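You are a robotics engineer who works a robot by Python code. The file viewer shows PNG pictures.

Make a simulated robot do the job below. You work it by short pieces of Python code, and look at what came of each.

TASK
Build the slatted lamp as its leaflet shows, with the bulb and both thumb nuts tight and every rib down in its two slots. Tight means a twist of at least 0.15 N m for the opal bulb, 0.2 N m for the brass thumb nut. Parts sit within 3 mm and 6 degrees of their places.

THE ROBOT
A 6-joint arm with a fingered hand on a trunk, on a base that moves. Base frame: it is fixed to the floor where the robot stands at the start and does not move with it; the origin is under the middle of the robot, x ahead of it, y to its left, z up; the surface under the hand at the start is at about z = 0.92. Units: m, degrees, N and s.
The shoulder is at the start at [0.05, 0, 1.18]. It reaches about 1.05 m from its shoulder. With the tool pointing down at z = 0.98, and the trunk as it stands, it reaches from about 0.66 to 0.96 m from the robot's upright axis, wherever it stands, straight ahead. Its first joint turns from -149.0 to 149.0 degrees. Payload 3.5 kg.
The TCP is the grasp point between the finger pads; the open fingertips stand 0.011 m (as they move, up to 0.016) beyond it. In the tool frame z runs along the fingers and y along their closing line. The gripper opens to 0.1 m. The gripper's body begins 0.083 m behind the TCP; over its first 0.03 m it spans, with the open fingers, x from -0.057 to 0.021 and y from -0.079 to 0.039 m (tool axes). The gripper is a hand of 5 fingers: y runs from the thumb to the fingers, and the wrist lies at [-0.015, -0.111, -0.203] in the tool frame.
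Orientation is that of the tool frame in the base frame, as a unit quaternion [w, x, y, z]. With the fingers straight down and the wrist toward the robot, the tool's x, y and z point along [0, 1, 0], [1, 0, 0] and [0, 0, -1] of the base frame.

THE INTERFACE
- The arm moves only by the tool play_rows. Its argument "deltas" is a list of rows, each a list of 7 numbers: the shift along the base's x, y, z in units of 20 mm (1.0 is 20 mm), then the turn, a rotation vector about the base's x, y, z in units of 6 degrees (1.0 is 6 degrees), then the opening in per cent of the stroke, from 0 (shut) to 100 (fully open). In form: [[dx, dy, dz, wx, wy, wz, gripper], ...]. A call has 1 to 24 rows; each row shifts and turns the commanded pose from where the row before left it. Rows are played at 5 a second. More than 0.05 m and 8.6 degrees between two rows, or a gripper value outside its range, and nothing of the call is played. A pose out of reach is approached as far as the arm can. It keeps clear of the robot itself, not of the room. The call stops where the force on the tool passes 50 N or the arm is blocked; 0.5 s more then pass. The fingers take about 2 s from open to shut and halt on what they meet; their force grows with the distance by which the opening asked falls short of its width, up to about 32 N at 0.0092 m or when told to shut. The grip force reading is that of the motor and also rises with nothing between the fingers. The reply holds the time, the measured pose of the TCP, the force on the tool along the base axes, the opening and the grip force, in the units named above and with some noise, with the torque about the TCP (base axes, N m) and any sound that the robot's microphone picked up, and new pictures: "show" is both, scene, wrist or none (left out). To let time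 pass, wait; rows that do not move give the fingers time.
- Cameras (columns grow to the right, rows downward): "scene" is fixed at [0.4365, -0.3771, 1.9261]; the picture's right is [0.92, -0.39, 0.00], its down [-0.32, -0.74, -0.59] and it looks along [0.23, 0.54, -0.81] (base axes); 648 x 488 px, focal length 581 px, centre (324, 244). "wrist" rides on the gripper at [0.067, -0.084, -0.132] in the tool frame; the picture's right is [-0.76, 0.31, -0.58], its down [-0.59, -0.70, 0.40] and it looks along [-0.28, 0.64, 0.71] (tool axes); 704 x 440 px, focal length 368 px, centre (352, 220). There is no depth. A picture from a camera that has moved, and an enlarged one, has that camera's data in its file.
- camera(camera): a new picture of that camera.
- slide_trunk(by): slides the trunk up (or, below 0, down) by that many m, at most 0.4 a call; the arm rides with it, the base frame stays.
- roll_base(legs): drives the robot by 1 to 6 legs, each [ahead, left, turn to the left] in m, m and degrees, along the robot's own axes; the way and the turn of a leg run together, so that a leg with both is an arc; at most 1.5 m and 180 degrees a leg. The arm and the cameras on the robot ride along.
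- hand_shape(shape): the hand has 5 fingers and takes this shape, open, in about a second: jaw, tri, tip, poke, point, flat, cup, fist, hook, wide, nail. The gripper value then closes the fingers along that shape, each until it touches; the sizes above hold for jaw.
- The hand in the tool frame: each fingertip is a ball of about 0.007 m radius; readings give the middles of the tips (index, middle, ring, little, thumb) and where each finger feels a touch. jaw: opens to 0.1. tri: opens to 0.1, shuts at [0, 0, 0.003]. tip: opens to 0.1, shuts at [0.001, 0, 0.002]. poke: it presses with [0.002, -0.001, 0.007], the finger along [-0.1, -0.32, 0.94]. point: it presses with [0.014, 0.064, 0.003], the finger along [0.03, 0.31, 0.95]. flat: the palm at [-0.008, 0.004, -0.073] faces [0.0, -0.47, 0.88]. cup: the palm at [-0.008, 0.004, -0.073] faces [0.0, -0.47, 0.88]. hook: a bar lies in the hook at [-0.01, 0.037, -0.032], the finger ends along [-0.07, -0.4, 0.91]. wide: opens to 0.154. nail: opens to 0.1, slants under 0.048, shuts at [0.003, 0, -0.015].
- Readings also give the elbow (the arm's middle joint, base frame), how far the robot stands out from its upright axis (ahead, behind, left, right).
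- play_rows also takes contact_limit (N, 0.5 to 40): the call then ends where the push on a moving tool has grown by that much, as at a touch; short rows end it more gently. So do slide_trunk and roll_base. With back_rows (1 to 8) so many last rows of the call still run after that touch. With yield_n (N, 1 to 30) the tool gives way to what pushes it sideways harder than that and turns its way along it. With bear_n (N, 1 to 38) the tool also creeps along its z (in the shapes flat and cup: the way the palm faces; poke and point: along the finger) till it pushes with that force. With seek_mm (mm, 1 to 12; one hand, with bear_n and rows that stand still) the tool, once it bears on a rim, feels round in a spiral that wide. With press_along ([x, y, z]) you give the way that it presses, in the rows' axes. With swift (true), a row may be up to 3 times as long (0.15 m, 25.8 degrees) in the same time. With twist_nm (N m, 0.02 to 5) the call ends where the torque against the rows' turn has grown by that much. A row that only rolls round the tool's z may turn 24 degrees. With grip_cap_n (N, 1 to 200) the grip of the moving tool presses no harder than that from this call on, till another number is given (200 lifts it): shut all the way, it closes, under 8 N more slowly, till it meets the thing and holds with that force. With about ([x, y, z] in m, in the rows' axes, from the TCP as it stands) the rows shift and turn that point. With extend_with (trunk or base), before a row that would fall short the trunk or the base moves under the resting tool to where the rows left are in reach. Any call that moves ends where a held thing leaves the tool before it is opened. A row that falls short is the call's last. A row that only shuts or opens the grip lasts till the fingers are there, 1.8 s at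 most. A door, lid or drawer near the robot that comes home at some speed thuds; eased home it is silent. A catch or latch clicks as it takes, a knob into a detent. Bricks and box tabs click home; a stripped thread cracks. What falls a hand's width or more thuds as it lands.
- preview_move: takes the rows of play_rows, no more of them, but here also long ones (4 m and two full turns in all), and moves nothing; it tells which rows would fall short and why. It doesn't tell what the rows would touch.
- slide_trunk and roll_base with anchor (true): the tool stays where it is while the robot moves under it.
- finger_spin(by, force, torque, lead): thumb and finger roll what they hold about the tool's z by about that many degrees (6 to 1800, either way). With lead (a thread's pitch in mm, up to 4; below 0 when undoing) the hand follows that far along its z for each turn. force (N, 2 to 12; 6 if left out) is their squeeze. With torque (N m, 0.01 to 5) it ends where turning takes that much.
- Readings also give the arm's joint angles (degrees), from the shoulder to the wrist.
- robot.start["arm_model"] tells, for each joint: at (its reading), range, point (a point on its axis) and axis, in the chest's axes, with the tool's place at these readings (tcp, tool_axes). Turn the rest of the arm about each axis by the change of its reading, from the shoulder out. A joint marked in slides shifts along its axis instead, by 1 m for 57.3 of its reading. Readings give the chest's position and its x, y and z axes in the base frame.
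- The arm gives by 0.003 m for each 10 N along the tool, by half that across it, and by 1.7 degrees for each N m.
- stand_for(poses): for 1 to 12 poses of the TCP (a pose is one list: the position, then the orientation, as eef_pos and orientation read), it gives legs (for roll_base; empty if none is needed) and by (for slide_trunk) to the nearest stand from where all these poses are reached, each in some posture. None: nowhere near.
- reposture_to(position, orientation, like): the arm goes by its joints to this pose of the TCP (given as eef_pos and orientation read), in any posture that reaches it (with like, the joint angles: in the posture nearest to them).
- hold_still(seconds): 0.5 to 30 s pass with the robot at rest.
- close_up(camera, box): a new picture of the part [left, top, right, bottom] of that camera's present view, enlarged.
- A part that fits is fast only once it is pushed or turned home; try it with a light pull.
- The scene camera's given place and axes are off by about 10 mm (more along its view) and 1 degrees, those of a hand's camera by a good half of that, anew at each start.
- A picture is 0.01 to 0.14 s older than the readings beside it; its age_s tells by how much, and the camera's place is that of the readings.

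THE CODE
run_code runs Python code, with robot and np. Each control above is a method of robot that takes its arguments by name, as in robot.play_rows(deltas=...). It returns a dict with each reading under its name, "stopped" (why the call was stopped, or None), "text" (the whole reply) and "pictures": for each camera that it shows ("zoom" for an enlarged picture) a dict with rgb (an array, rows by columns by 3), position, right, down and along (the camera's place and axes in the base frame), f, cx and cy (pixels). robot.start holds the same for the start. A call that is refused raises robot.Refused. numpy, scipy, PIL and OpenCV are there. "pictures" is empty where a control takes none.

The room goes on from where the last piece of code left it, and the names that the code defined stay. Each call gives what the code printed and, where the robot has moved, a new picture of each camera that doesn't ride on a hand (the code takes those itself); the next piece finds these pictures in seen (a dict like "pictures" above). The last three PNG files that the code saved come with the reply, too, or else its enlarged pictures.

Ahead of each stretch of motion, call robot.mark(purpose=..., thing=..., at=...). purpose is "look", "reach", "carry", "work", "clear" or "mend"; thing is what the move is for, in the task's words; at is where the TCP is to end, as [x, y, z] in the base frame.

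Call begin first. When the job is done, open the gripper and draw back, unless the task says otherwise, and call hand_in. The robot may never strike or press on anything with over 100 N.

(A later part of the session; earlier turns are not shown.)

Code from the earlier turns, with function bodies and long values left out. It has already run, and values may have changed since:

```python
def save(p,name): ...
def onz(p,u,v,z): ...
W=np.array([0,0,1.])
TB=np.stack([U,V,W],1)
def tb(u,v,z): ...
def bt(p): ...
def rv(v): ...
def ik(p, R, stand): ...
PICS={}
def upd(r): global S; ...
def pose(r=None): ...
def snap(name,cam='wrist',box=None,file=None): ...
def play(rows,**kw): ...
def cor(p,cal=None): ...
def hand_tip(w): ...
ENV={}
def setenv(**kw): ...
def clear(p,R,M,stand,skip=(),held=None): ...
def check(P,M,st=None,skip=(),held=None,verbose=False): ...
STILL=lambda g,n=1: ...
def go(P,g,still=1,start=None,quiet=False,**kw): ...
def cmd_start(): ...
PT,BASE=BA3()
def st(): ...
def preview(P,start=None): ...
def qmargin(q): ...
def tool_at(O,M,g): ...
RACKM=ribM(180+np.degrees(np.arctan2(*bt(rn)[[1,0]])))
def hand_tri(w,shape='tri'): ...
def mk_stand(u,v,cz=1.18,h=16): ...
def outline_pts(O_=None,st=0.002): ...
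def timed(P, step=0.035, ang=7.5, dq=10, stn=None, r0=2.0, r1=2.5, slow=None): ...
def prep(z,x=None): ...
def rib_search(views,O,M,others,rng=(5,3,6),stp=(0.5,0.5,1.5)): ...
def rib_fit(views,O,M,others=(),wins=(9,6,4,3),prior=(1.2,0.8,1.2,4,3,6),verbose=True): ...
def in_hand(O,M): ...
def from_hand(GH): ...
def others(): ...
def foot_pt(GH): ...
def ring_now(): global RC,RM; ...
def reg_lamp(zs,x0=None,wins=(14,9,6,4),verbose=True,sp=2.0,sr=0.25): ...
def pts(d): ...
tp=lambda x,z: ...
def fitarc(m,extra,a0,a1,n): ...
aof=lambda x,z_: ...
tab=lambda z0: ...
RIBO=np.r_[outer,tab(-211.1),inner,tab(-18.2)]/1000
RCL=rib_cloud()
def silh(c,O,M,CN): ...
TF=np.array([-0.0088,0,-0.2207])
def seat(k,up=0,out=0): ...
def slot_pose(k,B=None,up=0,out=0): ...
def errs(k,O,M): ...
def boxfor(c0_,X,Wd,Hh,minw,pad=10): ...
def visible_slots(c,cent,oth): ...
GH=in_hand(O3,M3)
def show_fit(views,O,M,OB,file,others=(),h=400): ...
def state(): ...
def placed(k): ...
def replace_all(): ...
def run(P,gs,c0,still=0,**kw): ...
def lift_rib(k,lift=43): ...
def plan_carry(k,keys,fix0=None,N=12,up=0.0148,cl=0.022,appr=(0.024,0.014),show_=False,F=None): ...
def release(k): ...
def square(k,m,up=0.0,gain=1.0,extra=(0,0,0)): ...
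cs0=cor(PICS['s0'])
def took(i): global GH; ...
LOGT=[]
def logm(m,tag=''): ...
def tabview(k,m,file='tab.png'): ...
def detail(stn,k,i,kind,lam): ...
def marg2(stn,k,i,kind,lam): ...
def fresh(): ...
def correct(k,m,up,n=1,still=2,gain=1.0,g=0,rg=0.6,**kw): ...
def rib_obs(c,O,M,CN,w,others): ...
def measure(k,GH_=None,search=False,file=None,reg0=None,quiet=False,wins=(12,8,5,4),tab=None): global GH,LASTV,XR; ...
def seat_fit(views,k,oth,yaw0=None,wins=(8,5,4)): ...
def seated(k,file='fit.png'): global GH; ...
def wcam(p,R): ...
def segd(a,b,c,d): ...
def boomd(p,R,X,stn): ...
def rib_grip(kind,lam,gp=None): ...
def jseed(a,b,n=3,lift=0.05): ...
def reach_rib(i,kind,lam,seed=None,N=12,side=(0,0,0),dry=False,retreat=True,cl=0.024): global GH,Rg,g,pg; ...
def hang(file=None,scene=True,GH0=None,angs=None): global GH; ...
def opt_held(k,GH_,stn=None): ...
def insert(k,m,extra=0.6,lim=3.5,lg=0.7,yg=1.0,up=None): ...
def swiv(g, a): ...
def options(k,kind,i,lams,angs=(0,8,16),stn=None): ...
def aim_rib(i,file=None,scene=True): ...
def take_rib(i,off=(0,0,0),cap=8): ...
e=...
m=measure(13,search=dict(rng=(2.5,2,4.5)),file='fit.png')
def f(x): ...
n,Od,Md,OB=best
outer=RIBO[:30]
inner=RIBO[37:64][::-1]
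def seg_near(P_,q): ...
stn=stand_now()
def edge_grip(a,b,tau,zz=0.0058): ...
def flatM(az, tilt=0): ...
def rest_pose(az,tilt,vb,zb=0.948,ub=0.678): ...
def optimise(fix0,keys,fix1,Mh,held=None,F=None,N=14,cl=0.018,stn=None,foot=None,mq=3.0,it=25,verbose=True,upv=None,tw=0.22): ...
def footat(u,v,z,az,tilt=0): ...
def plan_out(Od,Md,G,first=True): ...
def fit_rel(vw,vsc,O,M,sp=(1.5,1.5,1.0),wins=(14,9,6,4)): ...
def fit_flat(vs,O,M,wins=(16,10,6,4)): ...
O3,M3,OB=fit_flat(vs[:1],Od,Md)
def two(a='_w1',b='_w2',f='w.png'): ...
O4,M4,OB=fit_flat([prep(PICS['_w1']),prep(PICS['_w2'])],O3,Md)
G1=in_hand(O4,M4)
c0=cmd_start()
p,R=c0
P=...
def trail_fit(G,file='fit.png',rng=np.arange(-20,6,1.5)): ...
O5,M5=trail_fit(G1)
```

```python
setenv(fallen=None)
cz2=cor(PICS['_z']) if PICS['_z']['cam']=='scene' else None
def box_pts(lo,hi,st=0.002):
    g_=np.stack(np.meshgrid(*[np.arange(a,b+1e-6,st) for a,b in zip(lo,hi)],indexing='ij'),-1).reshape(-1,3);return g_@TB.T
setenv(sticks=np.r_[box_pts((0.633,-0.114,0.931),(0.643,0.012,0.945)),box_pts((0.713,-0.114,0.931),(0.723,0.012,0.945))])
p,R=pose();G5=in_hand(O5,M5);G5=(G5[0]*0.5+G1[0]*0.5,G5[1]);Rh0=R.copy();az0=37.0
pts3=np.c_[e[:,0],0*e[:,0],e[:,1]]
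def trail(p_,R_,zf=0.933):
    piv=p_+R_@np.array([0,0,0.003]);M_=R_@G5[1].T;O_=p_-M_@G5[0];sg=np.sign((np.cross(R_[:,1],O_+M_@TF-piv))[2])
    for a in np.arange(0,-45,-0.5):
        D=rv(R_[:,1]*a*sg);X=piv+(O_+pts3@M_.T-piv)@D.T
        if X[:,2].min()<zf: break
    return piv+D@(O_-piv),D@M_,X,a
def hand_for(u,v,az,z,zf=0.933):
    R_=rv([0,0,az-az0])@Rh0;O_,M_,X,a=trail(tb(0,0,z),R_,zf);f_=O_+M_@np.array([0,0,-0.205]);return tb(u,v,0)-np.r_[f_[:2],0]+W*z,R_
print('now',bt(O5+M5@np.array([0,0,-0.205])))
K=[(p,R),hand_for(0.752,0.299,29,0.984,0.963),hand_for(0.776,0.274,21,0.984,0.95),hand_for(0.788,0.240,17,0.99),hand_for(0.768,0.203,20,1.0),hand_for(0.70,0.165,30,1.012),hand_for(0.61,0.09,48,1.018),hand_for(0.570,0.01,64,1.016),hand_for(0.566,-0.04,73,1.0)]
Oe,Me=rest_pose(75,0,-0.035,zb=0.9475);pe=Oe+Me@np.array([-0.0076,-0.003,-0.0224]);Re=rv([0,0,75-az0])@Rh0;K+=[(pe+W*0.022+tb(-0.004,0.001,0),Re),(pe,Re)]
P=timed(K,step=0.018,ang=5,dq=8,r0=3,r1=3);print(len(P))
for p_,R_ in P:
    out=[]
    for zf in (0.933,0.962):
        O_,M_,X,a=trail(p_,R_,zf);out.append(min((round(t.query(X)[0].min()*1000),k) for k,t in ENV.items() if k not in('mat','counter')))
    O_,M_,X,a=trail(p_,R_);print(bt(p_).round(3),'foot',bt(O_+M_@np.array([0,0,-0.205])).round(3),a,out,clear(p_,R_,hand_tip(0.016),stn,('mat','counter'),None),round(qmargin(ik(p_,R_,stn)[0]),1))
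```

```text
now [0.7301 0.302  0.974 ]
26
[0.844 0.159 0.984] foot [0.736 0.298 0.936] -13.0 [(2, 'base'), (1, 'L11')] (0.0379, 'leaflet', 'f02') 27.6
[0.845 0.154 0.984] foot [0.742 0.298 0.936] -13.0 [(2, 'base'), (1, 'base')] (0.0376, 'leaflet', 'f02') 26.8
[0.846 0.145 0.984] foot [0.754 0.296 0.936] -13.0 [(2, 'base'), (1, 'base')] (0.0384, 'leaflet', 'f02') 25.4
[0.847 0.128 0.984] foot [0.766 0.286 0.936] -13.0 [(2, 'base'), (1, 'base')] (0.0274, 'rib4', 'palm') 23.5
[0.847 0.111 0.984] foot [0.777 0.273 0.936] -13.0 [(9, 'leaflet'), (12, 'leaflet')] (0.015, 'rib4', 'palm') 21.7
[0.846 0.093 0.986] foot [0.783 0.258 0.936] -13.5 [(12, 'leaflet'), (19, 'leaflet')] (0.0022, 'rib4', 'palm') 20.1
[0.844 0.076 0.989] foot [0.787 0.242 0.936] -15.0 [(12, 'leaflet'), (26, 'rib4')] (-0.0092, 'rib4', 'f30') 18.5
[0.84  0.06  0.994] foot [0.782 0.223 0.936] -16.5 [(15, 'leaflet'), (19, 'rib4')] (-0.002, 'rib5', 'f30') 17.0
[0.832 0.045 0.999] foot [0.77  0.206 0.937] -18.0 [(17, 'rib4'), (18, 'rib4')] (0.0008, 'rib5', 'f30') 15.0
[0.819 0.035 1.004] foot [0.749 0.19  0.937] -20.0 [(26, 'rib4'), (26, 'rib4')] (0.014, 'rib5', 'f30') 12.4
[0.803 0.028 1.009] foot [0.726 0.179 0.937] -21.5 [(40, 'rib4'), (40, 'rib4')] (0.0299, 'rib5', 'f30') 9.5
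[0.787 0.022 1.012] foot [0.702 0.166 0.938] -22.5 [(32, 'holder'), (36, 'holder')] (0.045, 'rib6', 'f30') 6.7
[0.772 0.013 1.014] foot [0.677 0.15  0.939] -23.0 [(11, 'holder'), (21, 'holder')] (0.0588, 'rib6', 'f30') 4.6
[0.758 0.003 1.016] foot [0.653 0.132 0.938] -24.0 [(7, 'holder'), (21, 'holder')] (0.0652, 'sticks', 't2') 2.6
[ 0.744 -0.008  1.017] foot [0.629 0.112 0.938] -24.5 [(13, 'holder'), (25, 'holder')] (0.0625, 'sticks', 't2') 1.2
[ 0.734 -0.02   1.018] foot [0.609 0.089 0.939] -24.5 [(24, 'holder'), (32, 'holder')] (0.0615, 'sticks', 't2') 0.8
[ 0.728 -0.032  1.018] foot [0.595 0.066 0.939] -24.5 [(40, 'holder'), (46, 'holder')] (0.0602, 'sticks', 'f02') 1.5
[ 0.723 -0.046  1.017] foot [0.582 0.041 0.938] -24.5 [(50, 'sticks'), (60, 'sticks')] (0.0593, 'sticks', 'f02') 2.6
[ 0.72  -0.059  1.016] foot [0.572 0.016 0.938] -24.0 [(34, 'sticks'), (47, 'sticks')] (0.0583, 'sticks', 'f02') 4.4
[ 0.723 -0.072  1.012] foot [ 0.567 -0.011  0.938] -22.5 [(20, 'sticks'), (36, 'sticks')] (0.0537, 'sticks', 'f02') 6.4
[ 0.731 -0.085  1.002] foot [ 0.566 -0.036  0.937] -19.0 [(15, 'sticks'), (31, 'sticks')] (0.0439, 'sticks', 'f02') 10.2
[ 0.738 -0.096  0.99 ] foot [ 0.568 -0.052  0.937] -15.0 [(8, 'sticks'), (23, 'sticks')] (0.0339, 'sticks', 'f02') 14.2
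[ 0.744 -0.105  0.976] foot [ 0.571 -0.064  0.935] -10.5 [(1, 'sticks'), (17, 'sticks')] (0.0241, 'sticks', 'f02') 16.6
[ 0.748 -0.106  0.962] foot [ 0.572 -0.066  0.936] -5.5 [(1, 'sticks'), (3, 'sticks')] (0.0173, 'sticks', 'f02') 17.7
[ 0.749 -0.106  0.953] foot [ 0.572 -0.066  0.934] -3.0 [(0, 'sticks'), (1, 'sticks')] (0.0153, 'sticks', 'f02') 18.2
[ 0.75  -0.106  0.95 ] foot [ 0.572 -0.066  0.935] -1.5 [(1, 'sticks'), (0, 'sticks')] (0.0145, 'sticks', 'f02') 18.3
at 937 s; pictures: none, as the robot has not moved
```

```python
K=[(p,R),hand_for(0.751,0.301,28,0.984,0.963),hand_for(0.777,0.278,15,0.984,0.95),hand_for(0.789,0.243,4,0.99),hand_for(0.768,0.203,6,1.002),hand_for(0.70,0.168,24,1.016),hand_for(0.615,0.09,47,1.02),hand_for(0.572,0.01,64,1.016),hand_for(0.566,-0.04,73,1.0),(pe+W*0.022+tb(-0.004,0.001,0),Re),(pe,Re)]
P=timed(K,step=0.018,ang=5,dq=8,r0=3,r1=3);print(len(P))
for p_,R_ in P:
    l11=[];out=[]
    for zf in (0.933,0.95,0.962,0.972):
        O_,M_,X,a=trail(p_,R_,zf);l11.append(round(ENV['L11'].query(X)[0].min()*1000))
    O_,M_,X,a=trail(p_,R_);out=min((round(t.query(X)[0].min()*1000),k) for k,t in ENV.items() if k not in('mat','counter','base'))
    print(bt(p_).round(3),'foot',bt(O_+M_@np.array([0,0,-0.205])).round(3),l11,out,clear(p_,R_,hand_tip(0.016),stn,('mat','counter'),None),round(qmargin(ik(p_,R_,stn)[0]),1))
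print(preview(P[:24],cmd_start())['text'][:60])
```

```text
29
[0.844 0.159 0.984] foot [0.735 0.298 0.936] [15, 1, 1, 1] (13, 'leaflet') (0.038, 'leaflet', 'f02') 27.5
[0.844 0.155 0.984] foot [0.741 0.298 0.936] [18, 6, 5, 5] (11, 'leaflet') (0.0378, 'leaflet', 'f02') 26.5
[0.843 0.147 0.984] foot [0.751 0.298 0.936] [23, 14, 12, 12] (9, 'leaflet') (0.0384, 'leaflet', 'f02') 24.8
[0.84  0.134 0.984] foot [0.762 0.293 0.936] [32, 21, 17, 17] (8, 'leaflet') (0.0361, 'rib4', 'palm') 22.3
[0.836 0.119 0.984] foot [0.771 0.284 0.936] [38, 26, 21, 19] (10, 'leaflet') (0.029, 'rib4', 'palm') 19.3
[0.829 0.105 0.984] foot [0.779 0.274 0.936] [44, 32, 26, 22] (13, 'leaflet') (0.0161, 'rib4', 'f30') 16.3
[0.82  0.089 0.986] foot [0.784 0.262 0.936] [48, 35, 28, 23] (12, 'leaflet') (0.0161, 'rib4', 'f30') 12.7
[0.81  0.075 0.989] foot [0.787 0.249 0.937] [54, 40, 32, 26] (13, 'leaflet') (0.028, 'rib4', 'f30') 9.2
[0.802 0.059 0.992] foot [0.783 0.233 0.937] [57, 42, 33, 27] (16, 'leaflet') (0.0367, 'rib5', 'f30') 6.4
[0.796 0.043 0.997] foot [0.775 0.215 0.937] [63, 48, 38, 30] (21, 'leaflet') (0.0432, 'rib5', 'f30') 4.2
[0.788 0.031 1.003] foot [0.762 0.2   0.937] [70, 54, 45, 39] (29, 'leaflet') (0.0499, 'rib6', 'f30') 2.2
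[0.783 0.026 1.008] foot [0.743 0.191 0.938] [73, 59, 51, 46] (42, 'leaflet') (0.0537, 'rib6', 'f30') 1.6
[0.777 0.023 1.012] foot [0.725 0.182 0.938] [79, 68, 61, 57] (45, 'holder') (0.0575, 'rib6', 'k') 1.2
[0.771 0.018 1.015] foot [0.706 0.172 0.939] [85, 76, 71, 67] (31, 'holder') (0.0619, 'rib6', 'k') 0.9
[0.764 0.012 1.017] foot [0.687 0.159 0.938] [95, 88, 84, 81] (15, 'holder') (0.0675, 'rib6', 'k') 0.6
[0.757 0.005 1.018] foot [0.667 0.144 0.939] [107, 102, 99, 97] (6, 'holder') (0.0662, 'sticks', 't2') 0.3
[ 0.749 -0.003  1.019] foot [0.648 0.127 0.939] [121, 118, 117, 115] (10, 'holder') (0.065, 'sticks', 't2') 0.1
[ 0.741 -0.013  1.02 ] foot [0.63  0.109 0.938] [138, 136, 134, 134] (13, 'holder') (0.0642, 'sticks', 't2') 0.2
[ 0.736 -0.022  1.02 ] foot [0.614 0.089 0.938] [155, 153, 153, 152] (22, 'holder') (0.0637, 'sticks', 't2') 0.8
[ 0.73  -0.033  1.02 ] foot [0.599 0.067 0.939] [173, 173, 172, 172] (38, 'holder') (0.0623, 'sticks', 'f02') 1.7
[ 0.725 -0.045  1.018] foot [0.586 0.043 0.938] [193, 193, 193, 192] (50, 'sticks') (0.0606, 'sticks', 'f02') 2.9
[ 0.722 -0.057  1.017] foot [0.575 0.019 0.939] [212, 212, 212, 212] (36, 'sticks') (0.0588, 'sticks', 'f02') 4.6
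[ 0.724 -0.071  1.012] foot [ 0.568 -0.008  0.939] [231, 231, 231, 231] (21, 'sticks') (0.0544, 'sticks', 'f02') 6.3
[ 0.73  -0.084  1.002] foot [ 0.566 -0.035  0.938] [249, 249, 249, 249] (15, 'sticks') (0.0446, 'sticks', 'f02') 9.8
[ 0.737 -0.096  0.991] foot [ 0.568 -0.052  0.937] [262, 262, 262, 262] (9, 'sticks') (0.0343, 'sticks', 'f02') 14.1
[ 0.744 -0.104  0.977] foot [ 0.571 -0.064  0.936] [272, 272, 272, 272] (1, 'sticks') (0.0244, 'sticks', 'f02') 16.5
[ 0.748 -0.106  0.962] foot [ 0.572 -0.066  0.934] [276, 276, 276, 276] (1, 'sticks') (0.0174, 'sticks', 'f02') 17.7
[ 0.749 -0.106  0.953] foot [ 0.572 -0.066  0.934] [278, 277, 277, 277] (0, 'sticks') (0.0154, 'sticks', 'f02') 18.2
[ 0.75  -0.106  0.95 ] foot [ 0.572 -0.066  0.935] [278, 278, 278, 278] (1, 'sticks') (0.0145, 'sticks', 'f02') 18.3
every row is in reach
fingertips at the last pose, as now be
at 937 s; pictures: scene
```

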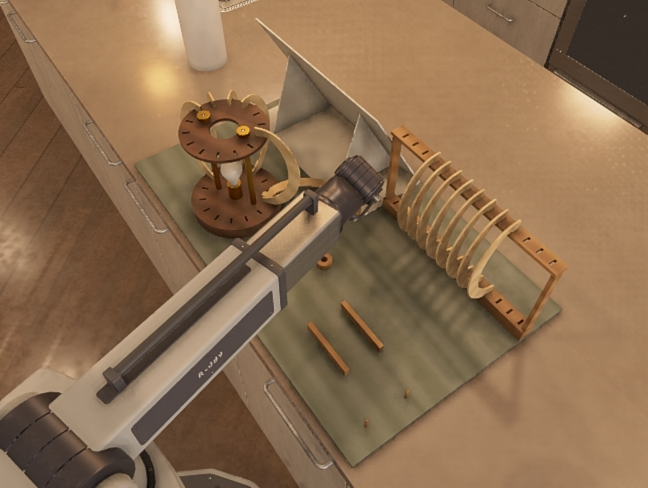

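```python
c0=cmd_start();r=go(P[:10],0,still=2,start=c0);st()
O6,M6=trail_fit(G5,rng=np.arange(-24,3,1.5))
```

```text
t 938.7 stop stopped in row 8: the held thing left the tool; the commanded pose is now the measured one at [0.8288 0.0995 0.9849] err mm [ 33.3  56.2 -12.5] deg [-0.29 -0.08  7.86] F [-0.4  0.4  0.5] w 0.0002 gf 2.9
t 938.7 stopped in row 8: the held thing left the tool; the commanded pose is now the measured one at [0.8288 0.0995 0.9849] F [-0.4  0.4  0.5] T [-0.02  0.   -0.01] w 0.0002 gf 2.9 []
rib fit n [13, 4] med 0.22 x [ 0.98 -0.1  -2.03 -0.24  0.77  1.36]
best (np.float64(-19.5), np.float64(8.0)) foot [0.7678 0.2773 0.9133] top [0.8281 0.0791 0.9899] n [ 0.22 -0.29 -0.93] az 21.6 grip [ -7.6  -1.1 -19.5]
at 939 s; pictures: scene, fit.png
```

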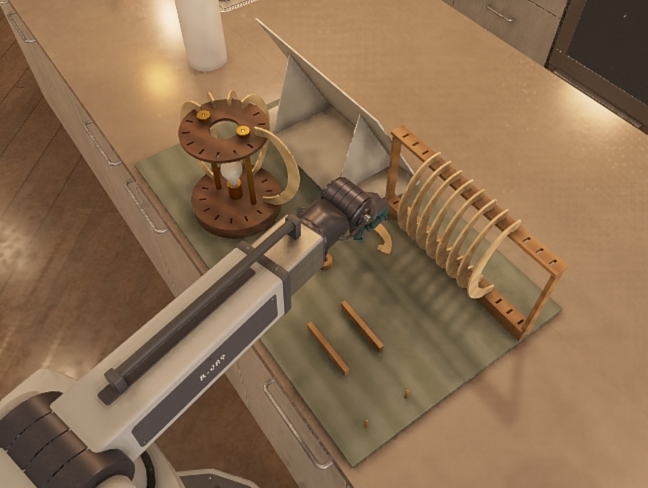

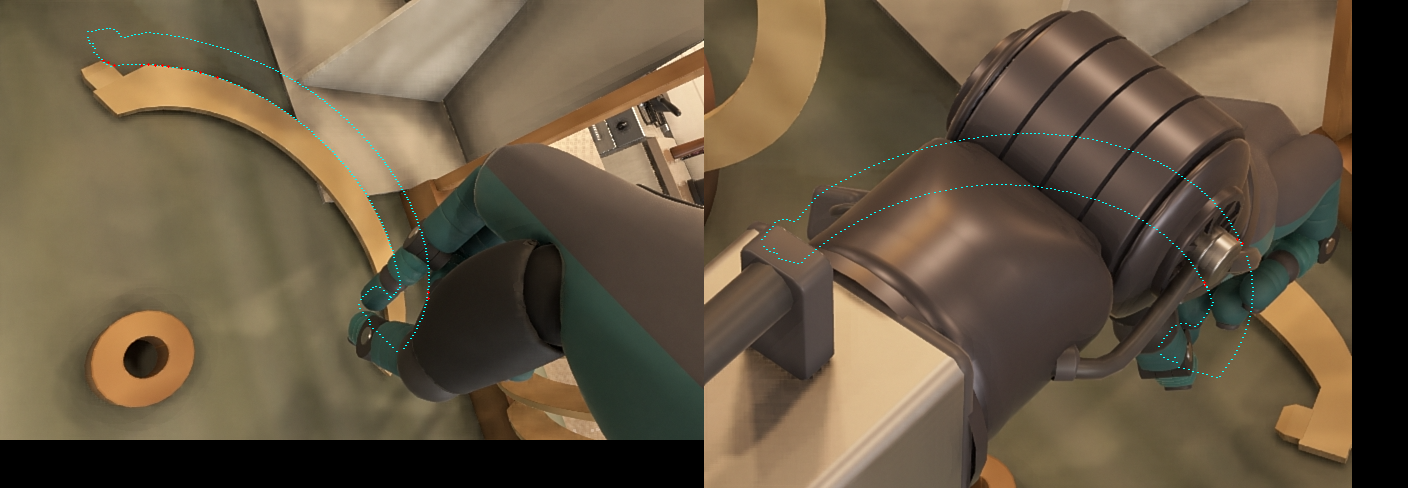

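```python
print(S['text'][:700])
wf=snap('_w');cw=cor(wf);z=snap('sd2',cam='scene',box=[350,205,420,258]);c=cor(z)
save(z,'z.png');save(wf,'w.png')
cw1=cor(PICS['_w1']);print(bt(onz(cw1,120,113,0.935)),bt(onz(cw1,92,88,0.935)))
cs1=cor(PICS['_s1']);print(bt(onz(cs1,1346-704,458,0.935)))
```

```text
time: 938.7
eef_pos: [0.7891, 0.2724, 0.9849]
orientation: [0.058, 0.323, 0.944, -0.037]
contact_force: [-0.5, 0.3, 0.5]
ft_torque: [-0.02, 0.0, -0.01]
width: 0.0002
grip_force: 2.9
shape: tip
fingertips: [[0.0022, 0.0052, 0.0012], [-0.0081, -0.012, -0.0339], [-0.0236, -0.0166, -0.0412], [-0.0336, -0.0163, -0.0489], [-0.0003, -0.0097, 0.0029]]
joint angles: [0.0, 88.1, 0.0, 4.0, 10.1, -53.5, -30.3]
elbow: [0.6275, 0.1495, 1.1942]
joints allow a turn about the tool's z of: [150.0, -110.0]
trunk travel left (down, up): [-0.704, 0.006]
robot x, y, heading: [0.187, -0.0856, 28.0]
stands out: [0.746, 0.334, 0.31, 0.315]
chest position: [0.1853, -0.0815, 1.2079]
chest axes: [[0.8843, 0.4669, 0.000
[0.7612 0.2186 0.935 ] [0.7529 0.23   0.935 ]
[0.8712 0.0541 0.935 ]
at 939 s; pictures: z.png, w.png
```

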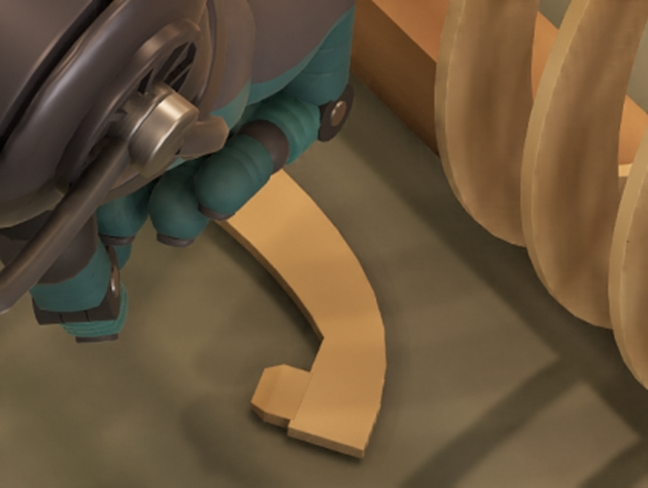

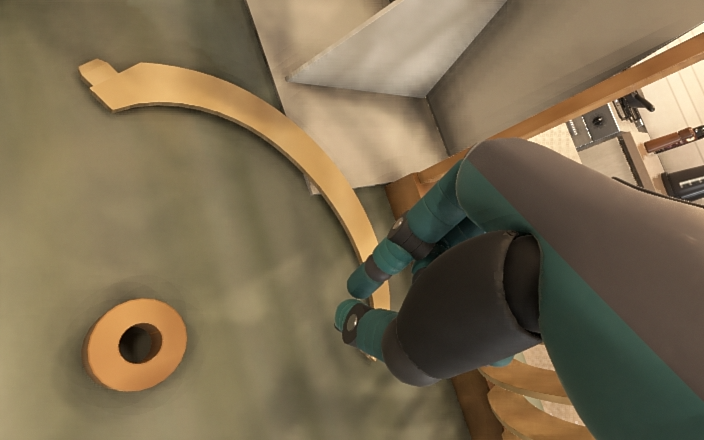

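```python
O0=onz(c,363,450,0.935);F0=onz(cw,90,87,0.935);print(bt(O0),bt(F0),np.linalg.norm(O0-F0))
ez=(O0-F0)/np.linalg.norm(O0-F0);M0=np.stack([np.cross(-W,ez),-W,ez],1)@rv([0,0,1.5]);O0=O0-W*0.002
vs=[prep(snap('_w1',box=[60,40,420,265])),prep(snap('_w2',box=[250,160,506,400])),prep(PICS['sd2'])]
O7,M7,OB=fit_rel(vs[:2],vs[2:],O0,M0,wins=(16,10,6,4));show_fit(vs[:2],O7,M7,OB,'fit.png')
print('axes',[bt(M7[:,j]).round(3) for j in range(3)],'az',np.degrees(np.arctan2(*bt(-M7[:,0])[[1,0]])))
for p_ in RIBO[::5]: print((p_*1000).round(0),(bt(O7+M7@np.array([p_[0],0,p_[1]]))*1000).round(1))
```

```text
[0.8711 0.054  0.935 ] [0.7532 0.2289 0.935 ] 0.2109029351002669
x [-0.5 -0.2  0.4 -0.6  0.6  1.  -2.2 -3.6  0.1] hand-side shift [-2.9 -3.   0.1] [146, 59, 55] 0.43
axes [array([-0.834, -0.549, -0.044]), array([ 0.031,  0.033, -0.999]), array([ 0.55 , -0.835, -0.011])] az 33.36040121773341
[0. 0.] [868.7  51.  932.8]
[-47. -16.] [899.1  89.8 935.1]
[-75. -55.] [901.1 137.9 936.7]
[-86. -98.] [886.3 180.5 937.7]
[ -82. -143.] [858.5 215.7 938. ]
[ -61. -186.] [817.3 239.4 937.6]
[ -16. -211.] [765.7 235.9 935.9]
[  -2. -211.] [754.  228.2 935.2]
[ -27. -188.] [787.5 222.7 936.1]
[ -55. -153.] [830.1 208.8 936.9]
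[ -63. -114.] [858.6 180.4 936.9]
[-59. -75.] [876.7 145.8 936.3]
[-40. -34.] [883.7 101.7 935. ]
[-14. -28.] [865.3  82.1 933.8]
at 939 s; pictures: fit.png
```

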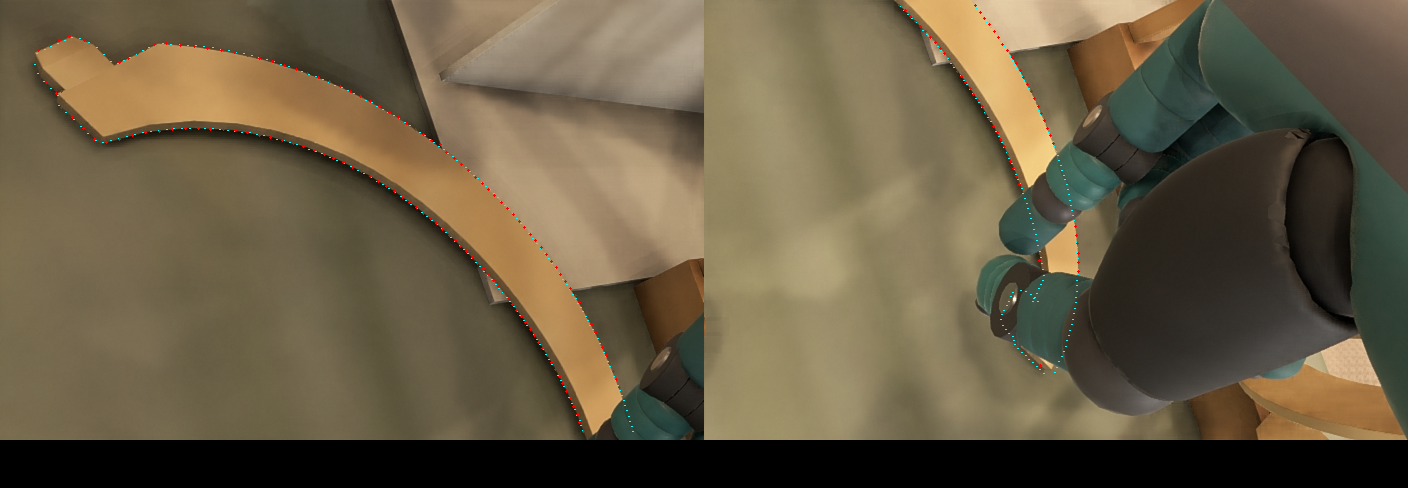

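```python
FALL=(O7+tb(0.0014,0.0015,0),M7)
def tri_grip(zr,side='in',zz=0.0033):
    s_=np.r_[0,np.cumsum(np.linalg.norm(np.diff(inner,axis=0),axis=1))];sc=np.interp(-zr,-inner[:,1],s_);at=lambda P_,s0,s1:np.array([np.interp(s1,s0,P_[:,0]),np.interp(s1,s0,P_[:,1])])
    b=at(inner,s_,sc);a=seg_near(outer,b);n=(a-b)/np.linalg.norm(a-b);w=np.linalg.norm(a-b)
    return (edge_grip(b-n*0.007,a+n*0.0066,0,zz) if side=='in' else edge_grip(a+n*0.007,b-n*0.0074,0,zz)),w
env0=dict(ENV)
for k in (13,12,4,5,6): O_,M_=seat(k);setenv(**{f'L{k}':O_+RCL@M_.T})
for i in (4,5,6,10,11): setenv(**{f'rib{i}':None})
for zr in (-0.10,-0.12,-0.135,-0.145,-0.153,-0.161,-0.168,-0.176):
    g_,w=tri_grip(zr);out=[]
    for v in (-0.124,-0.22,-0.32):
        s_=mk_stand(0.165,v,1.209);p_,R_=tool_at(*FALL,g_);qp=ik(p_,R_,s_)[0];p2,R2=tool_at(*seat(7),g_);qi=ik(p2,R2,s_)[0]
        out.append((v,round(qmargin(qp),1),round(qmargin(qi),1)))
    print(zr,round(w*1000,1),'pick',clear(p_,R_,hand_tri(w+0.012),s_,('mat','counter'),None),qp.round(0)[[3,4,5,6]],'| ins',clear(p2,R2,hand_tri(w+0.012),s_,(),None),qi.round(0)[[1,3,4,5,6]],out)
ENV.clear();ENV.update(env0)
```

```text
-0.1 23.4 pick (-0.0024, 'leaflet', 'f12') [ 13.  -8. -45.  13.] | ins (0.0225, 'L11', 'wrist') [  79.   14.   90. -112.  176.] [(-0.124, np.float64(29.4), np.float64(-11.0)), (-0.22, np.float64(32.2), np.float64(-3.7)), (-0.32, np.float64(25.1), np.float64(-3.5))]
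-0.12 23.6 pick (-0.0024, 'leaflet', 'f12') [ 13.   2. -45.  -3.] | ins (0.0243, 'L11', 'wrist') [  79.   14.   83. -111.  163.] [(-0.124, np.float64(30.0), np.float64(-9.3)), (-0.22, np.float64(32.9), np.float64(-2.2)), (-0.32, np.float64(24.5), np.float64(4.2))]
-0.135 23.2 pick (-0.0029, 'leaflet', 'f12') [ 13.   9. -45. -15.] | ins (0.0258, 'L11', 'wrist') [  79.   14.   78. -109.  155.] [(-0.124, np.float64(30.4), np.float64(-7.0)), (-0.22, np.float64(34.5), np.float64(-0.1)), (-0.32, np.float64(24.0), np.float64(6.0))]
-0.145 22.8 pick (-0.0029, 'leaflet', 'f12') [ 13.  16. -47. -27.] | ins (0.0254, 'L11', 'cam') [  79.   13.   73. -106.  147.] [(-0.124, np.float64(31.5), np.float64(-4.0)), (-0.22, np.float64(35.3), np.float64(2.7)), (-0.32, np.float64(23.2), np.float64(8.6))]
-0.153 22.5 pick (-0.0028, 'leaflet', 'f12') [ 13.  20. -49. -32.] | ins (0.0202, 'L11', 'cam') [  79.   13.   70. -105.  142.] [(-0.124, np.float64(31.7), np.float64(-2.1)), (-0.22, np.float64(35.1), np.float64(4.4)), (-0.32, np.float64(22.9), np.float64(10.3))]
-0.161 22.1 pick (0.0043, 'leaflet', 'f12') [ 13.  22. -50. -38.] | ins (0.0147, 'L11', 'cam') [  79.   13.   68. -103.  138.] [(-0.124, np.float64(31.8), np.float64(0.0)), (-0.22, np.float64(34.9), np.float64(6.4)), (-0.32, np.float64(22.6), np.float64(12.1))]
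-0.168 21.9 pick (0.0123, 'leaflet', 'f11') [ 13.  25. -52. -43.] | ins (0.0094, 'L11', 'cam') [  79.   13.   66. -101.  134.] [(-0.124, np.float64(31.2), np.float64(2.4)), (-0.22, np.float64(34.6), np.float64(8.6)), (-0.32, np.float64(22.3), np.float64(14.2))]
-0.176 21.8 pick (0.0115, 'L11', 'palm') [ 13.  28. -54. -49.] | ins (0.0031, 'L11', 'cam') [ 79.  13.  64. -98. 129.] [(-0.124, np.float64(26.8), np.float64(5.1)), (-0.22, np.float64(34.5), np.float64(11.1)), (-0.32, np.float64(22.2), np.float64(16.6))]
at 939 s; pictures: none, as the robot has not moved
```

```python
setenv(fallen=FALL[0]+RCL@FALL[1].T)
def rib_grip(kind,lam,gp=None):
    f=np.clip((lam-5)/15,0,1);gp=np.array([-0.021-0.008*f,0,-0.009-0.0025*f]) if gp is None else np.array(gp)
    Rg=np.diag([1,-1,-1.]) if kind=='B' else np.diag([-1,1,-1.]);Rg=rv([0,-lam,0])@Rg;return gp-Rg[:,2]*0.0033,Rg
options(13,'B',11,(24,26,28,30),angs=(-3,0,4,8));options(12,'B',11,(26,28,30,33),angs=(-3,0,4,8))
p,R=pose();print(clear(p,R,hand_tri(0.1),stn,(),None),clear(p,R,hand_tri(0.06),stn,(),None))
```

```text
13 B 24 pick 27.7 [-3: m  8.9 w-387 s 28 c2ring] [0: m  7.9 w-390 s 26 c2ring] [4: m  2.3 wV395 s 24 c2ring] [8: m -4.6 wV400 s 22 c3ring]
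13 B 26 pick 29.4 [-3: m  7.8 w-389 s 25 c2ring] [0: m  6.8 wV394 s 23 c2ring] [4: m  2.9 wV399 s 21 c2ring] [8: m -3.9 wV405 s 19 c3ring]
13 B 28 pick 31.0 [-3: m  6.7 wV392 s 22 c2ring] [0: m  5.7 wV397 s 21 c2ring] [4: m  3.6 wV403 s 19 c2ring] [8: m -3.2 wV409 s 16 c3ring]
13 B 30 pick 32.7 [-3: m  5.7 wV395 s 20 c2ring] [0: m  4.7 wV400 s 18 c2ring] [4: m  3.4 wV407 s 16 c2ring] [8: m -2.4 wV413 s 13 c3ring]
12 B 26 pick 29.4 [-3: m 29.3 w-389 s 24 c2ring] [0: m 28.6 wV394 s 21 c2ring] [4: m 27.4 wV399 s 18 c2ring] [8: m 26.1 wV405 s 14 c3ring]
12 B 28 pick 31.0 [-3: m 28.6 w-392 s 20 c2ring] [0: m 27.8 w-397 s 17 c2ring] [4: m 26.7 wV403 s 14 c2ring] [8: m 25.4 wV409 s 11 c3ring]
12 B 30 pick 32.7 [-3: m 27.9 w-395 s 17 c2ring] [0: m 27.1 w-400 s 14 c2ring] [4: m 26.0 w-407 s 11 c2ring] [8: m 24.7 w-413 s  7 c3ring]
12 B 33 pick 31.1 [-3: m 26.8 wV399 s 11 c2ring] [0: m 26.1 wV405 s  8 c2ring] [4: m 25.0 w-412 s  4 c2ring] [8: m 23.8 w-420 s  1 c3ring]
(0.0127, 'rib4', 'f30') (0.0127, 'rib4', 'f30')
at 939 s; pictures: none, as the robot has not moved
```

```python
g=rib_grip('B',29);pg,Rg=tool_at(PT['rib11'],RACKM,g);c0=cmd_start()
sd=jseed(c0,(pg,Rg));sd=[(tb(0.80,0.05,1.10),sd[0][1]),(tb(0.82,-0.03,1.2),sd[1][1]),(tb(0.88,-0.11,1.225),sd[2][1])]
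P=reach_rib(11,'B',29,seed=sd,retreat=False,dry=True,cl=0.03);Qs,Cl=check(P[:10],hand_tri(0.1));print([(int(c_[0]*1000),c_[1]) for c_ in Cl]);print([bt(p_).round(3).tolist() for p_,_ in P[::3]])
if min(c_[0] for c_ in Cl)>0.008:
    robot.mark(purpose='reach',thing='rib',at=list(map(float,pg)))
    r=upd(robot.hand_shape(shape='tri'));print(r['stopped'],r['width'])
    r=go(P,9.5,still=1,start=c0);print('tips y',np.array(S['fingertips'])[[0,1,4],1]*1000)
    d,yw=aim_rib(11,'fit.png')
```

```text
n 17 qmin [ -5.   92.4   1.  -40.1 -82.7 -14.8] qmax [  8.4 106.1   7.7 -10.3 -53.5 101.8] dq 9.3 clear (0.0296, 'rib11', 'f12') at 16
cost 7.5 margin 3.9 rows 21 clear [50, 39, 32, 33, 32, 33, 32, 33, 32, 33, 32, 34, 34, 36, 37, 36, 29] zmax 1.201
every row is in reach
fingertips at the last pose, as now bent (base frame): [[0.941, 0.054, 1.177], [0.912, 0.065, 1.203], [0.894, 0.066, 1.201], [0.883, 0.063, 1.204], [0.937, 0.068, 1.174]]
n 10 qmin [ -5.   88.6   1.  -30.9 -66.5 -28.8] qmax [ -0.1 101.8   3.5   7.5 -52.7  39.3] dq 9.9 clear (0.003, 'rib7', 'f02') at 9
[(19, 'rib4'), (36, 'rib4'), (45, 'rib4'), (23, 'rib4'), (7, 'rib4'), (7, 'rib4'), (4, 'rib5'), (4, 'rib6'), (3, 'rib6'), (3, 'rib7')]
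[[0.824, 0.1, 0.989], [0.805, 0.068, 1.052], [0.817, 0.025, 1.096], [0.835, -0.016, 1.132], [0.856, -0.056, 1.163], [0.88, -0.097, 1.189], [0.914, -0.139, 1.2]]
at 939 s; pictures: scene
```

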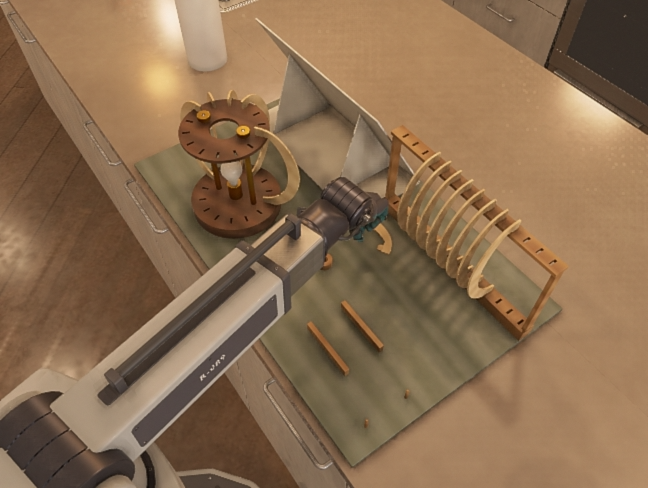

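```python
cl_=[clear(*P[i],hand_tri(max(0.0095,0.1-0.008*i)),stn,(),None)[0] for i in range(12)];print(np.round(cl_,3));assert min(cl_)>0.012
robot.mark(purpose='reach',thing='rib',at=list(map(float,pg)))
r=upd(robot.hand_shape(shape='tri'));print(r['stopped'],r['width'])
r=go(P,9.5,still=1,start=c0);print('tips y',np.array(S['fingertips'])[[0,1,4],1]*1000)
d,yw=aim_rib(11,'fit.png')
```

```text
[0.02  0.037 0.046 0.027 0.016 0.018 0.02  0.022 0.025 0.028 0.031 0.034]
None 0.0954
t 945.0 stop None at [ 0.9293 -0.1405  1.1775] err mm [0.3 0.2 0.2] deg [-0.06 -0.01  0.42] F [-0.2 -0.1  0.4] w 0.0096 gf 0.1
tips y [ 12.1  12.  -12.9]
rib seen at [ 0.7 -0.2  0.1] yaw -0.2 inl 193 [88, 141]
at 945 s; pictures: scene, fit.png
```

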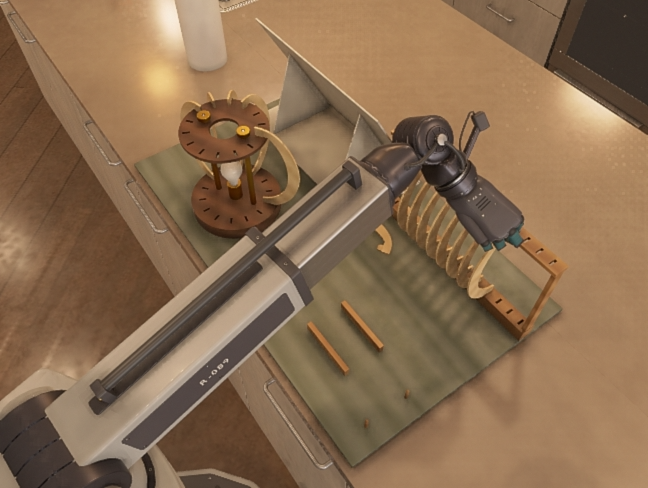

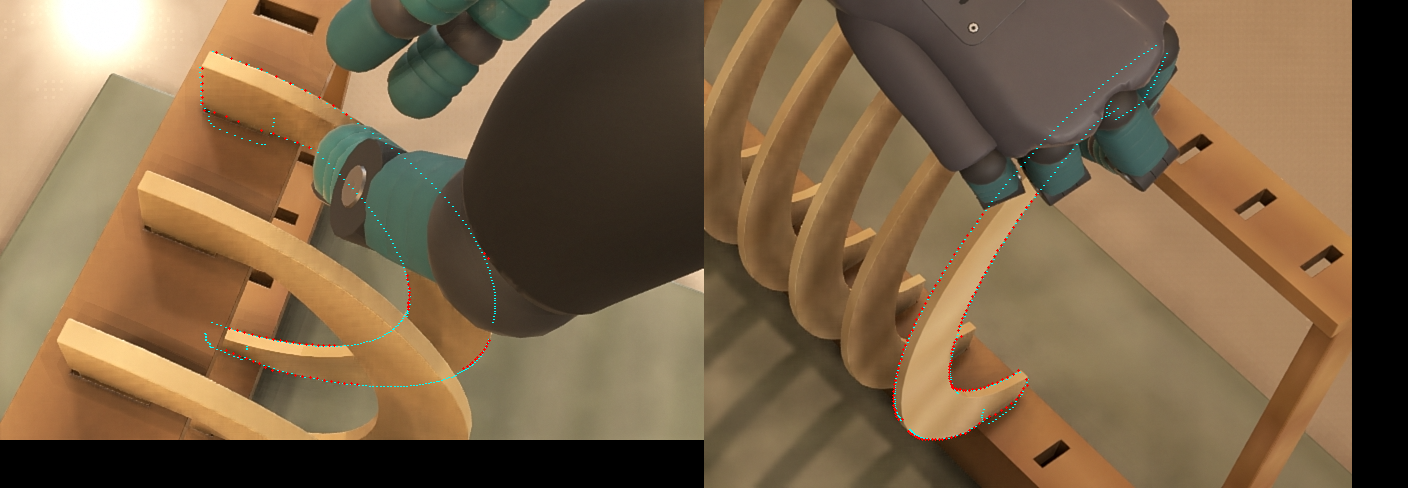

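```python
def depth():
    X=GH[0]+np.array(S['fingertips'])[[0,1,4]]@GH[1].T;d=[np.linalg.norm(seg_near(outer,x[[0,2]])-x[[0,2]])*np.sign(np.interp(-x[0],-outer[:15,0],outer[:15,1])-x[2]) for x in X]
    print('tips in rib',(X*1000).round(1).tolist(),'depth below the edge',(np.array(d)*1000).round(1));return min(d)*1000
take_rib(11,off=(0.5,0,0));lift_rib(13);print(np.array(S['fingertips'])[[0,1,4],1]*1000);hang('fit.png',GH0=g);depth()
for k in (13,12): opt_held(k,GH)
```

```text
near [ 8.1  7.6 -7.5] 4.7 947.5
t 948.4 None at [ 0.9375 -0.1392  1.1625] F [ 0.3 -0.2  0.7] T [-0.01  0.04  0.  ] w 0.0034 gf 8.3 ['touch: [[0.0084, 0.0029, 0.0017], [-0.0091, 0.0027, 0.0028], -, -, [0.0007, -0.0008, 0.0022]]']
[ 8.1  7.6 -6.7]
t 950.5 None at [ 0.937  -0.1414  1.2065] F [-0.   0.1 -0. ] T [0.   0.01 0.03] w 0.003 gf 8.2 ['touch: [[0.0093, 0.0035, 0.0026], [-0.0091, 0.0019, 0.0031], -, -, [0.0011, -0.002, 0.0012]]']
[ 8.   7.6 -6.7]
rib fit n [85, 145] med 0.42 x [-1.08  0.55  0.78  0.02 -0.08  1.26]
tips angle 1.4 best 1.4 hangs [ 0.5 -1.1 -0. ] [112.8   0.   -1.    0. ] grip at [-29.5  -0.4  -9.2]
tips in rib [[-21.0, -8.3, -6.4], [-36.4, -8.0, -15.0], [-28.3, 6.3, -11.0]] depth below the edge [4.1 5.5 5.9]
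13 marg [np.float64(10.0), np.float64(6.2)] [-12.  99.   0.  16.  46. -99. -46.] wrist foot [301. 400.] VIS scene [0.02  0.212] (0.0006, 'ring', 't2')
12 marg [np.float64(30.4), np.float64(28.4)] [ -9. 101.   0.  11.  43. -85. -29.] wrist foot [301. 400.] VIS scene [0.017 0.187] (0.0006, 'ring', 't2')
at 951 s; pictures: scene, fit.png
```

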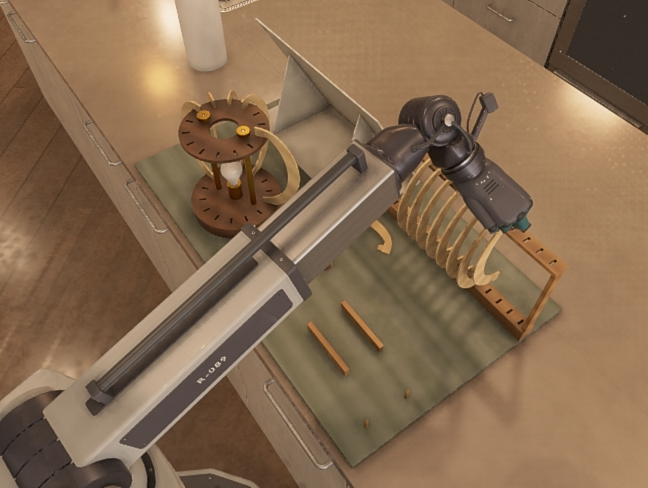

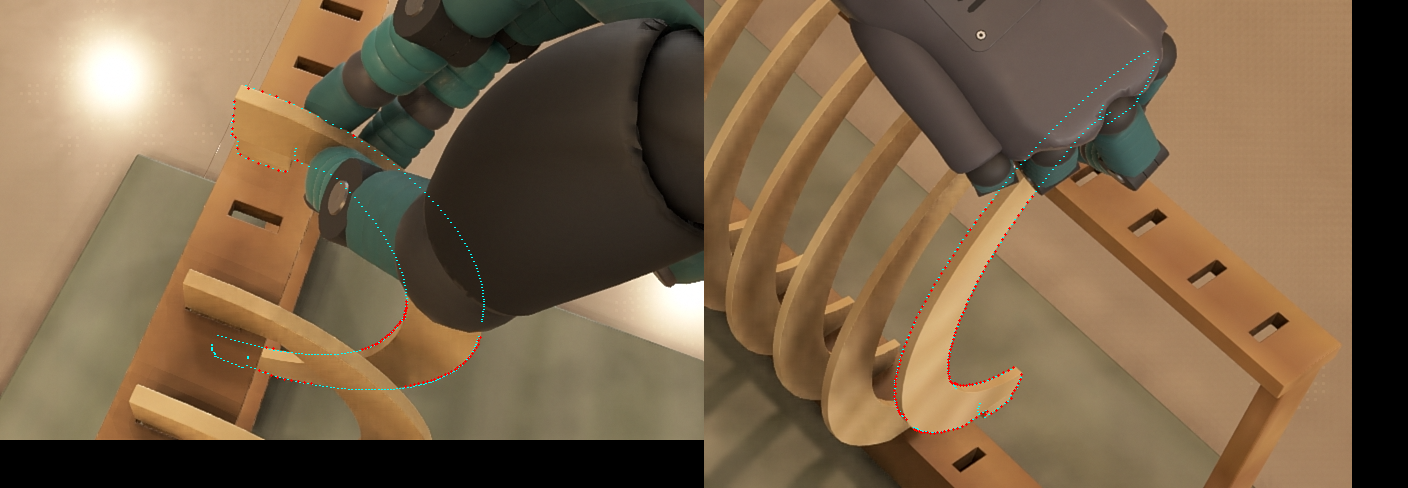

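```python
P,c0,ok=plan_carry(13,[(0.86,-0.10,0.05,205),(0.82,0.05,0.05,260),(0.81,0.2,0.04,310),(0.80,0.32,0.035,350)],show_=True,N=14,up=0.0158,appr=(0.025,0.014),cl=0.028);print(ok,len(P))
def carry(k,P,c0,rng=(2.5,2,4.5)):
    global m
    t=preview(P if len(P)<=24 else P[1:-8:2]+P[-8:],c0)['text'];assert 'every row' in t,t
    r=go(P,0,still=2,start=c0);print(S['joint angles'],np.array(S['fingertips'])[[0,1,4],1]*1000)
    if not r['stopped']: m=measure(k,search=dict(rng=rng),file='fit.png');logm(m,'arrive');depth()
if ok: carry(13,P,c0)
```

```text
n 30 qmin [ -12.   100.5    0.8  -40.5 -100.8  -44.7] qmax [ 13.7 110.2  17.5  46.8 -64.3 103.4] dq 7.7 clear (0.0049, 'ring', 'held') at 29
cost 15.2 margins [32, 30, 24, 18, 13, 9, 7, 5, 3, 3, 3, 5, 6, 9, 13, 17, 21, 26, 31, 31, 32, 29, 24, 19, 14, 10, 7, 6, 8, 9]
clear [22, 21, 24, 28, 27, 29, 33, 38, 42, 44, 45, 46, 47, 49, 46, 40, 35, 47, 41, 42, 30, 30, 37, 43, 42, 42, 30, 14, 7, 4]
every row is in reach

[ 0.9595 -0.1394  1.218 ] phi -180 foot [ 0.9547 -0.1375  0.9958]
[ 0.9085 -0.1394  1.2241] phi -177 foot [ 0.9013 -0.1407  1.002 ]
[ 0.878  -0.1325  1.2177] phi -163 foot [ 0.862  -0.1403  0.9962]
[ 0.8608 -0.108   1.2146] phi -149 foot [ 0.8445 -0.1141  0.9931]
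[ 0.8496 -0.0693  1.214 ] phi -134 foot [ 0.8374 -0.0747  0.9922]
[ 0.8422 -0.02    1.2146] phi -120 foot [ 0.8353 -0.0257  0.9926]
[0.8365 0.036  1.2164] phi -105 foot [0.8341 0.0302 0.9943]
[0.8315 0.0942 1.2196] phi -91 foot [0.8318 0.0885 0.9975]
[0.8261 0.1493 1.2239] phi -76 foot [0.8274 0.1436 1.0018]
[0.8196 0.1988 1.2284] phi -62 foot [0.8213 0.193  1.0063]
[0.812  0.2425 1.2318] phi -48 foot [0.8139 0.2369 1.0096]
[0.8024 0.2812 1.233 ] phi -33 foot [0.8048 0.2766 1.0109]
[0.7902 0.3162 1.23  ] phi -19 foot [0.7937 0.3136 1.0079]
[0.7716 0.3505 1.2129] phi -4 foot [0.7785 0.3503 0.9908]
[0.7497 0.3591 1.1898] phi 0 foot [0.7592 0.3595 0.9678]
True 30
t 958.6 stop None at [0.7748 0.3602 1.1788] err mm [-0.7  0.5  0.4] deg [-0.06 -0.04 -0.29] F [-0.2  0.1 -0.2] w 0.0029 gf 8.0
[-12.1, 100.5, 0.0, 16.7, 46.5, -100.0, -44.4] [ 8.   7.6 -6.7]
reg n [(13, 0), (78, 0)] shift [ 1.1   1.77 -0.56] rot [0.01 0.09 0.17] med 0.53
search [148.9   2.   -1.    0. ]
rib fit n [123, 95, 12, 1] med 0.38 x [ 0.74 -0.05 -0.91  0.07  0.22  0.38]
grip at [-30.3  -0.3  -8.2]
top (in,side,up) [ 0.4 -1.7 14.4] foot [ 3.2  5.5 14.6] yaw 0.3
tips in rib [[-21.8, -8.2, -5.2], [-37.3, -8.1, -13.6], [-29.0, 6.3, -10.2]] depth below the edge [2.7 3.8 4.8]
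at 959 s; pictures: scene, fit.png
```

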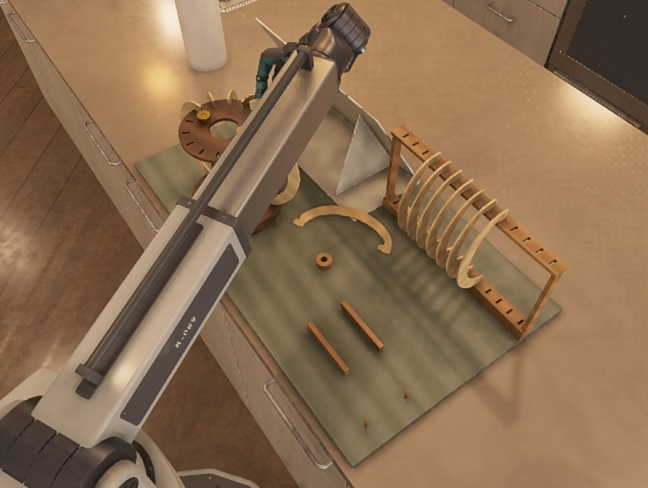

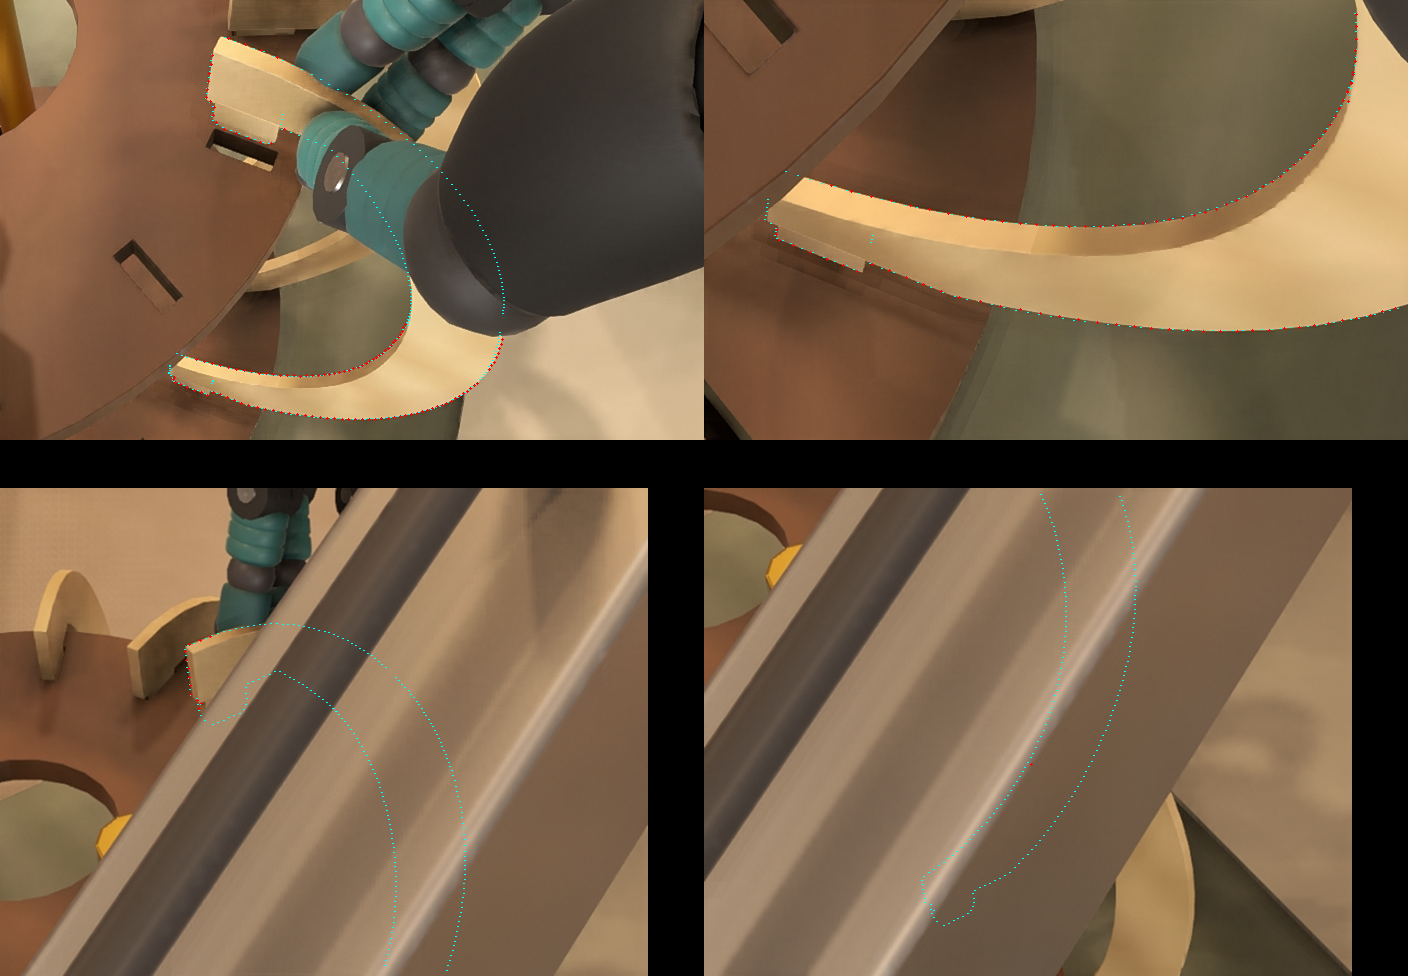

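```python
correct(13,m,0.0115,n=2)
m=measure(13,search=dict(rng=(1.5,1,3)),file='fit.png');logm(m,'c1');depth();print((bt(LOGT[-1]['p']-LOGT[-1]['cmd'])*1000).round(1),S['joint angles'])
```

```text
moved [ 0.3 -2.3 -2.4] [ 2.12 -0.81 -0.26]  gf 8.1 t 959.8
reg n [(8, 0), (75, 0)] shift [0.7  0.78 0.43] rot [-0.06 -0.02  0.21] med 0.56
search [131.9  -0.5   0.5  -1.5]
rib fit n [131, 87, 12, 0] med 0.39 x [-1.04 -1.25 -0.25  0.53 -0.25  1.1 ]
grip at [-29.2   0.9  -8. ]
top (in,side,up) [-0.5  1.2 11.9] foot [-2.   2.1 11.9] yaw -0.0
tips in rib [[-20.7, -7.0, -5.0], [-35.6, -6.8, -14.9], [-28.0, 7.5, -10.0]] depth below the edge [2.8 5.9 5.1]
[-0.6 -0.6  0.1] [-11.6, 100.2, 0.0, 16.3, 47.6, -98.9, -46.1]
at 960 s; pictures: scene, fit.png
```

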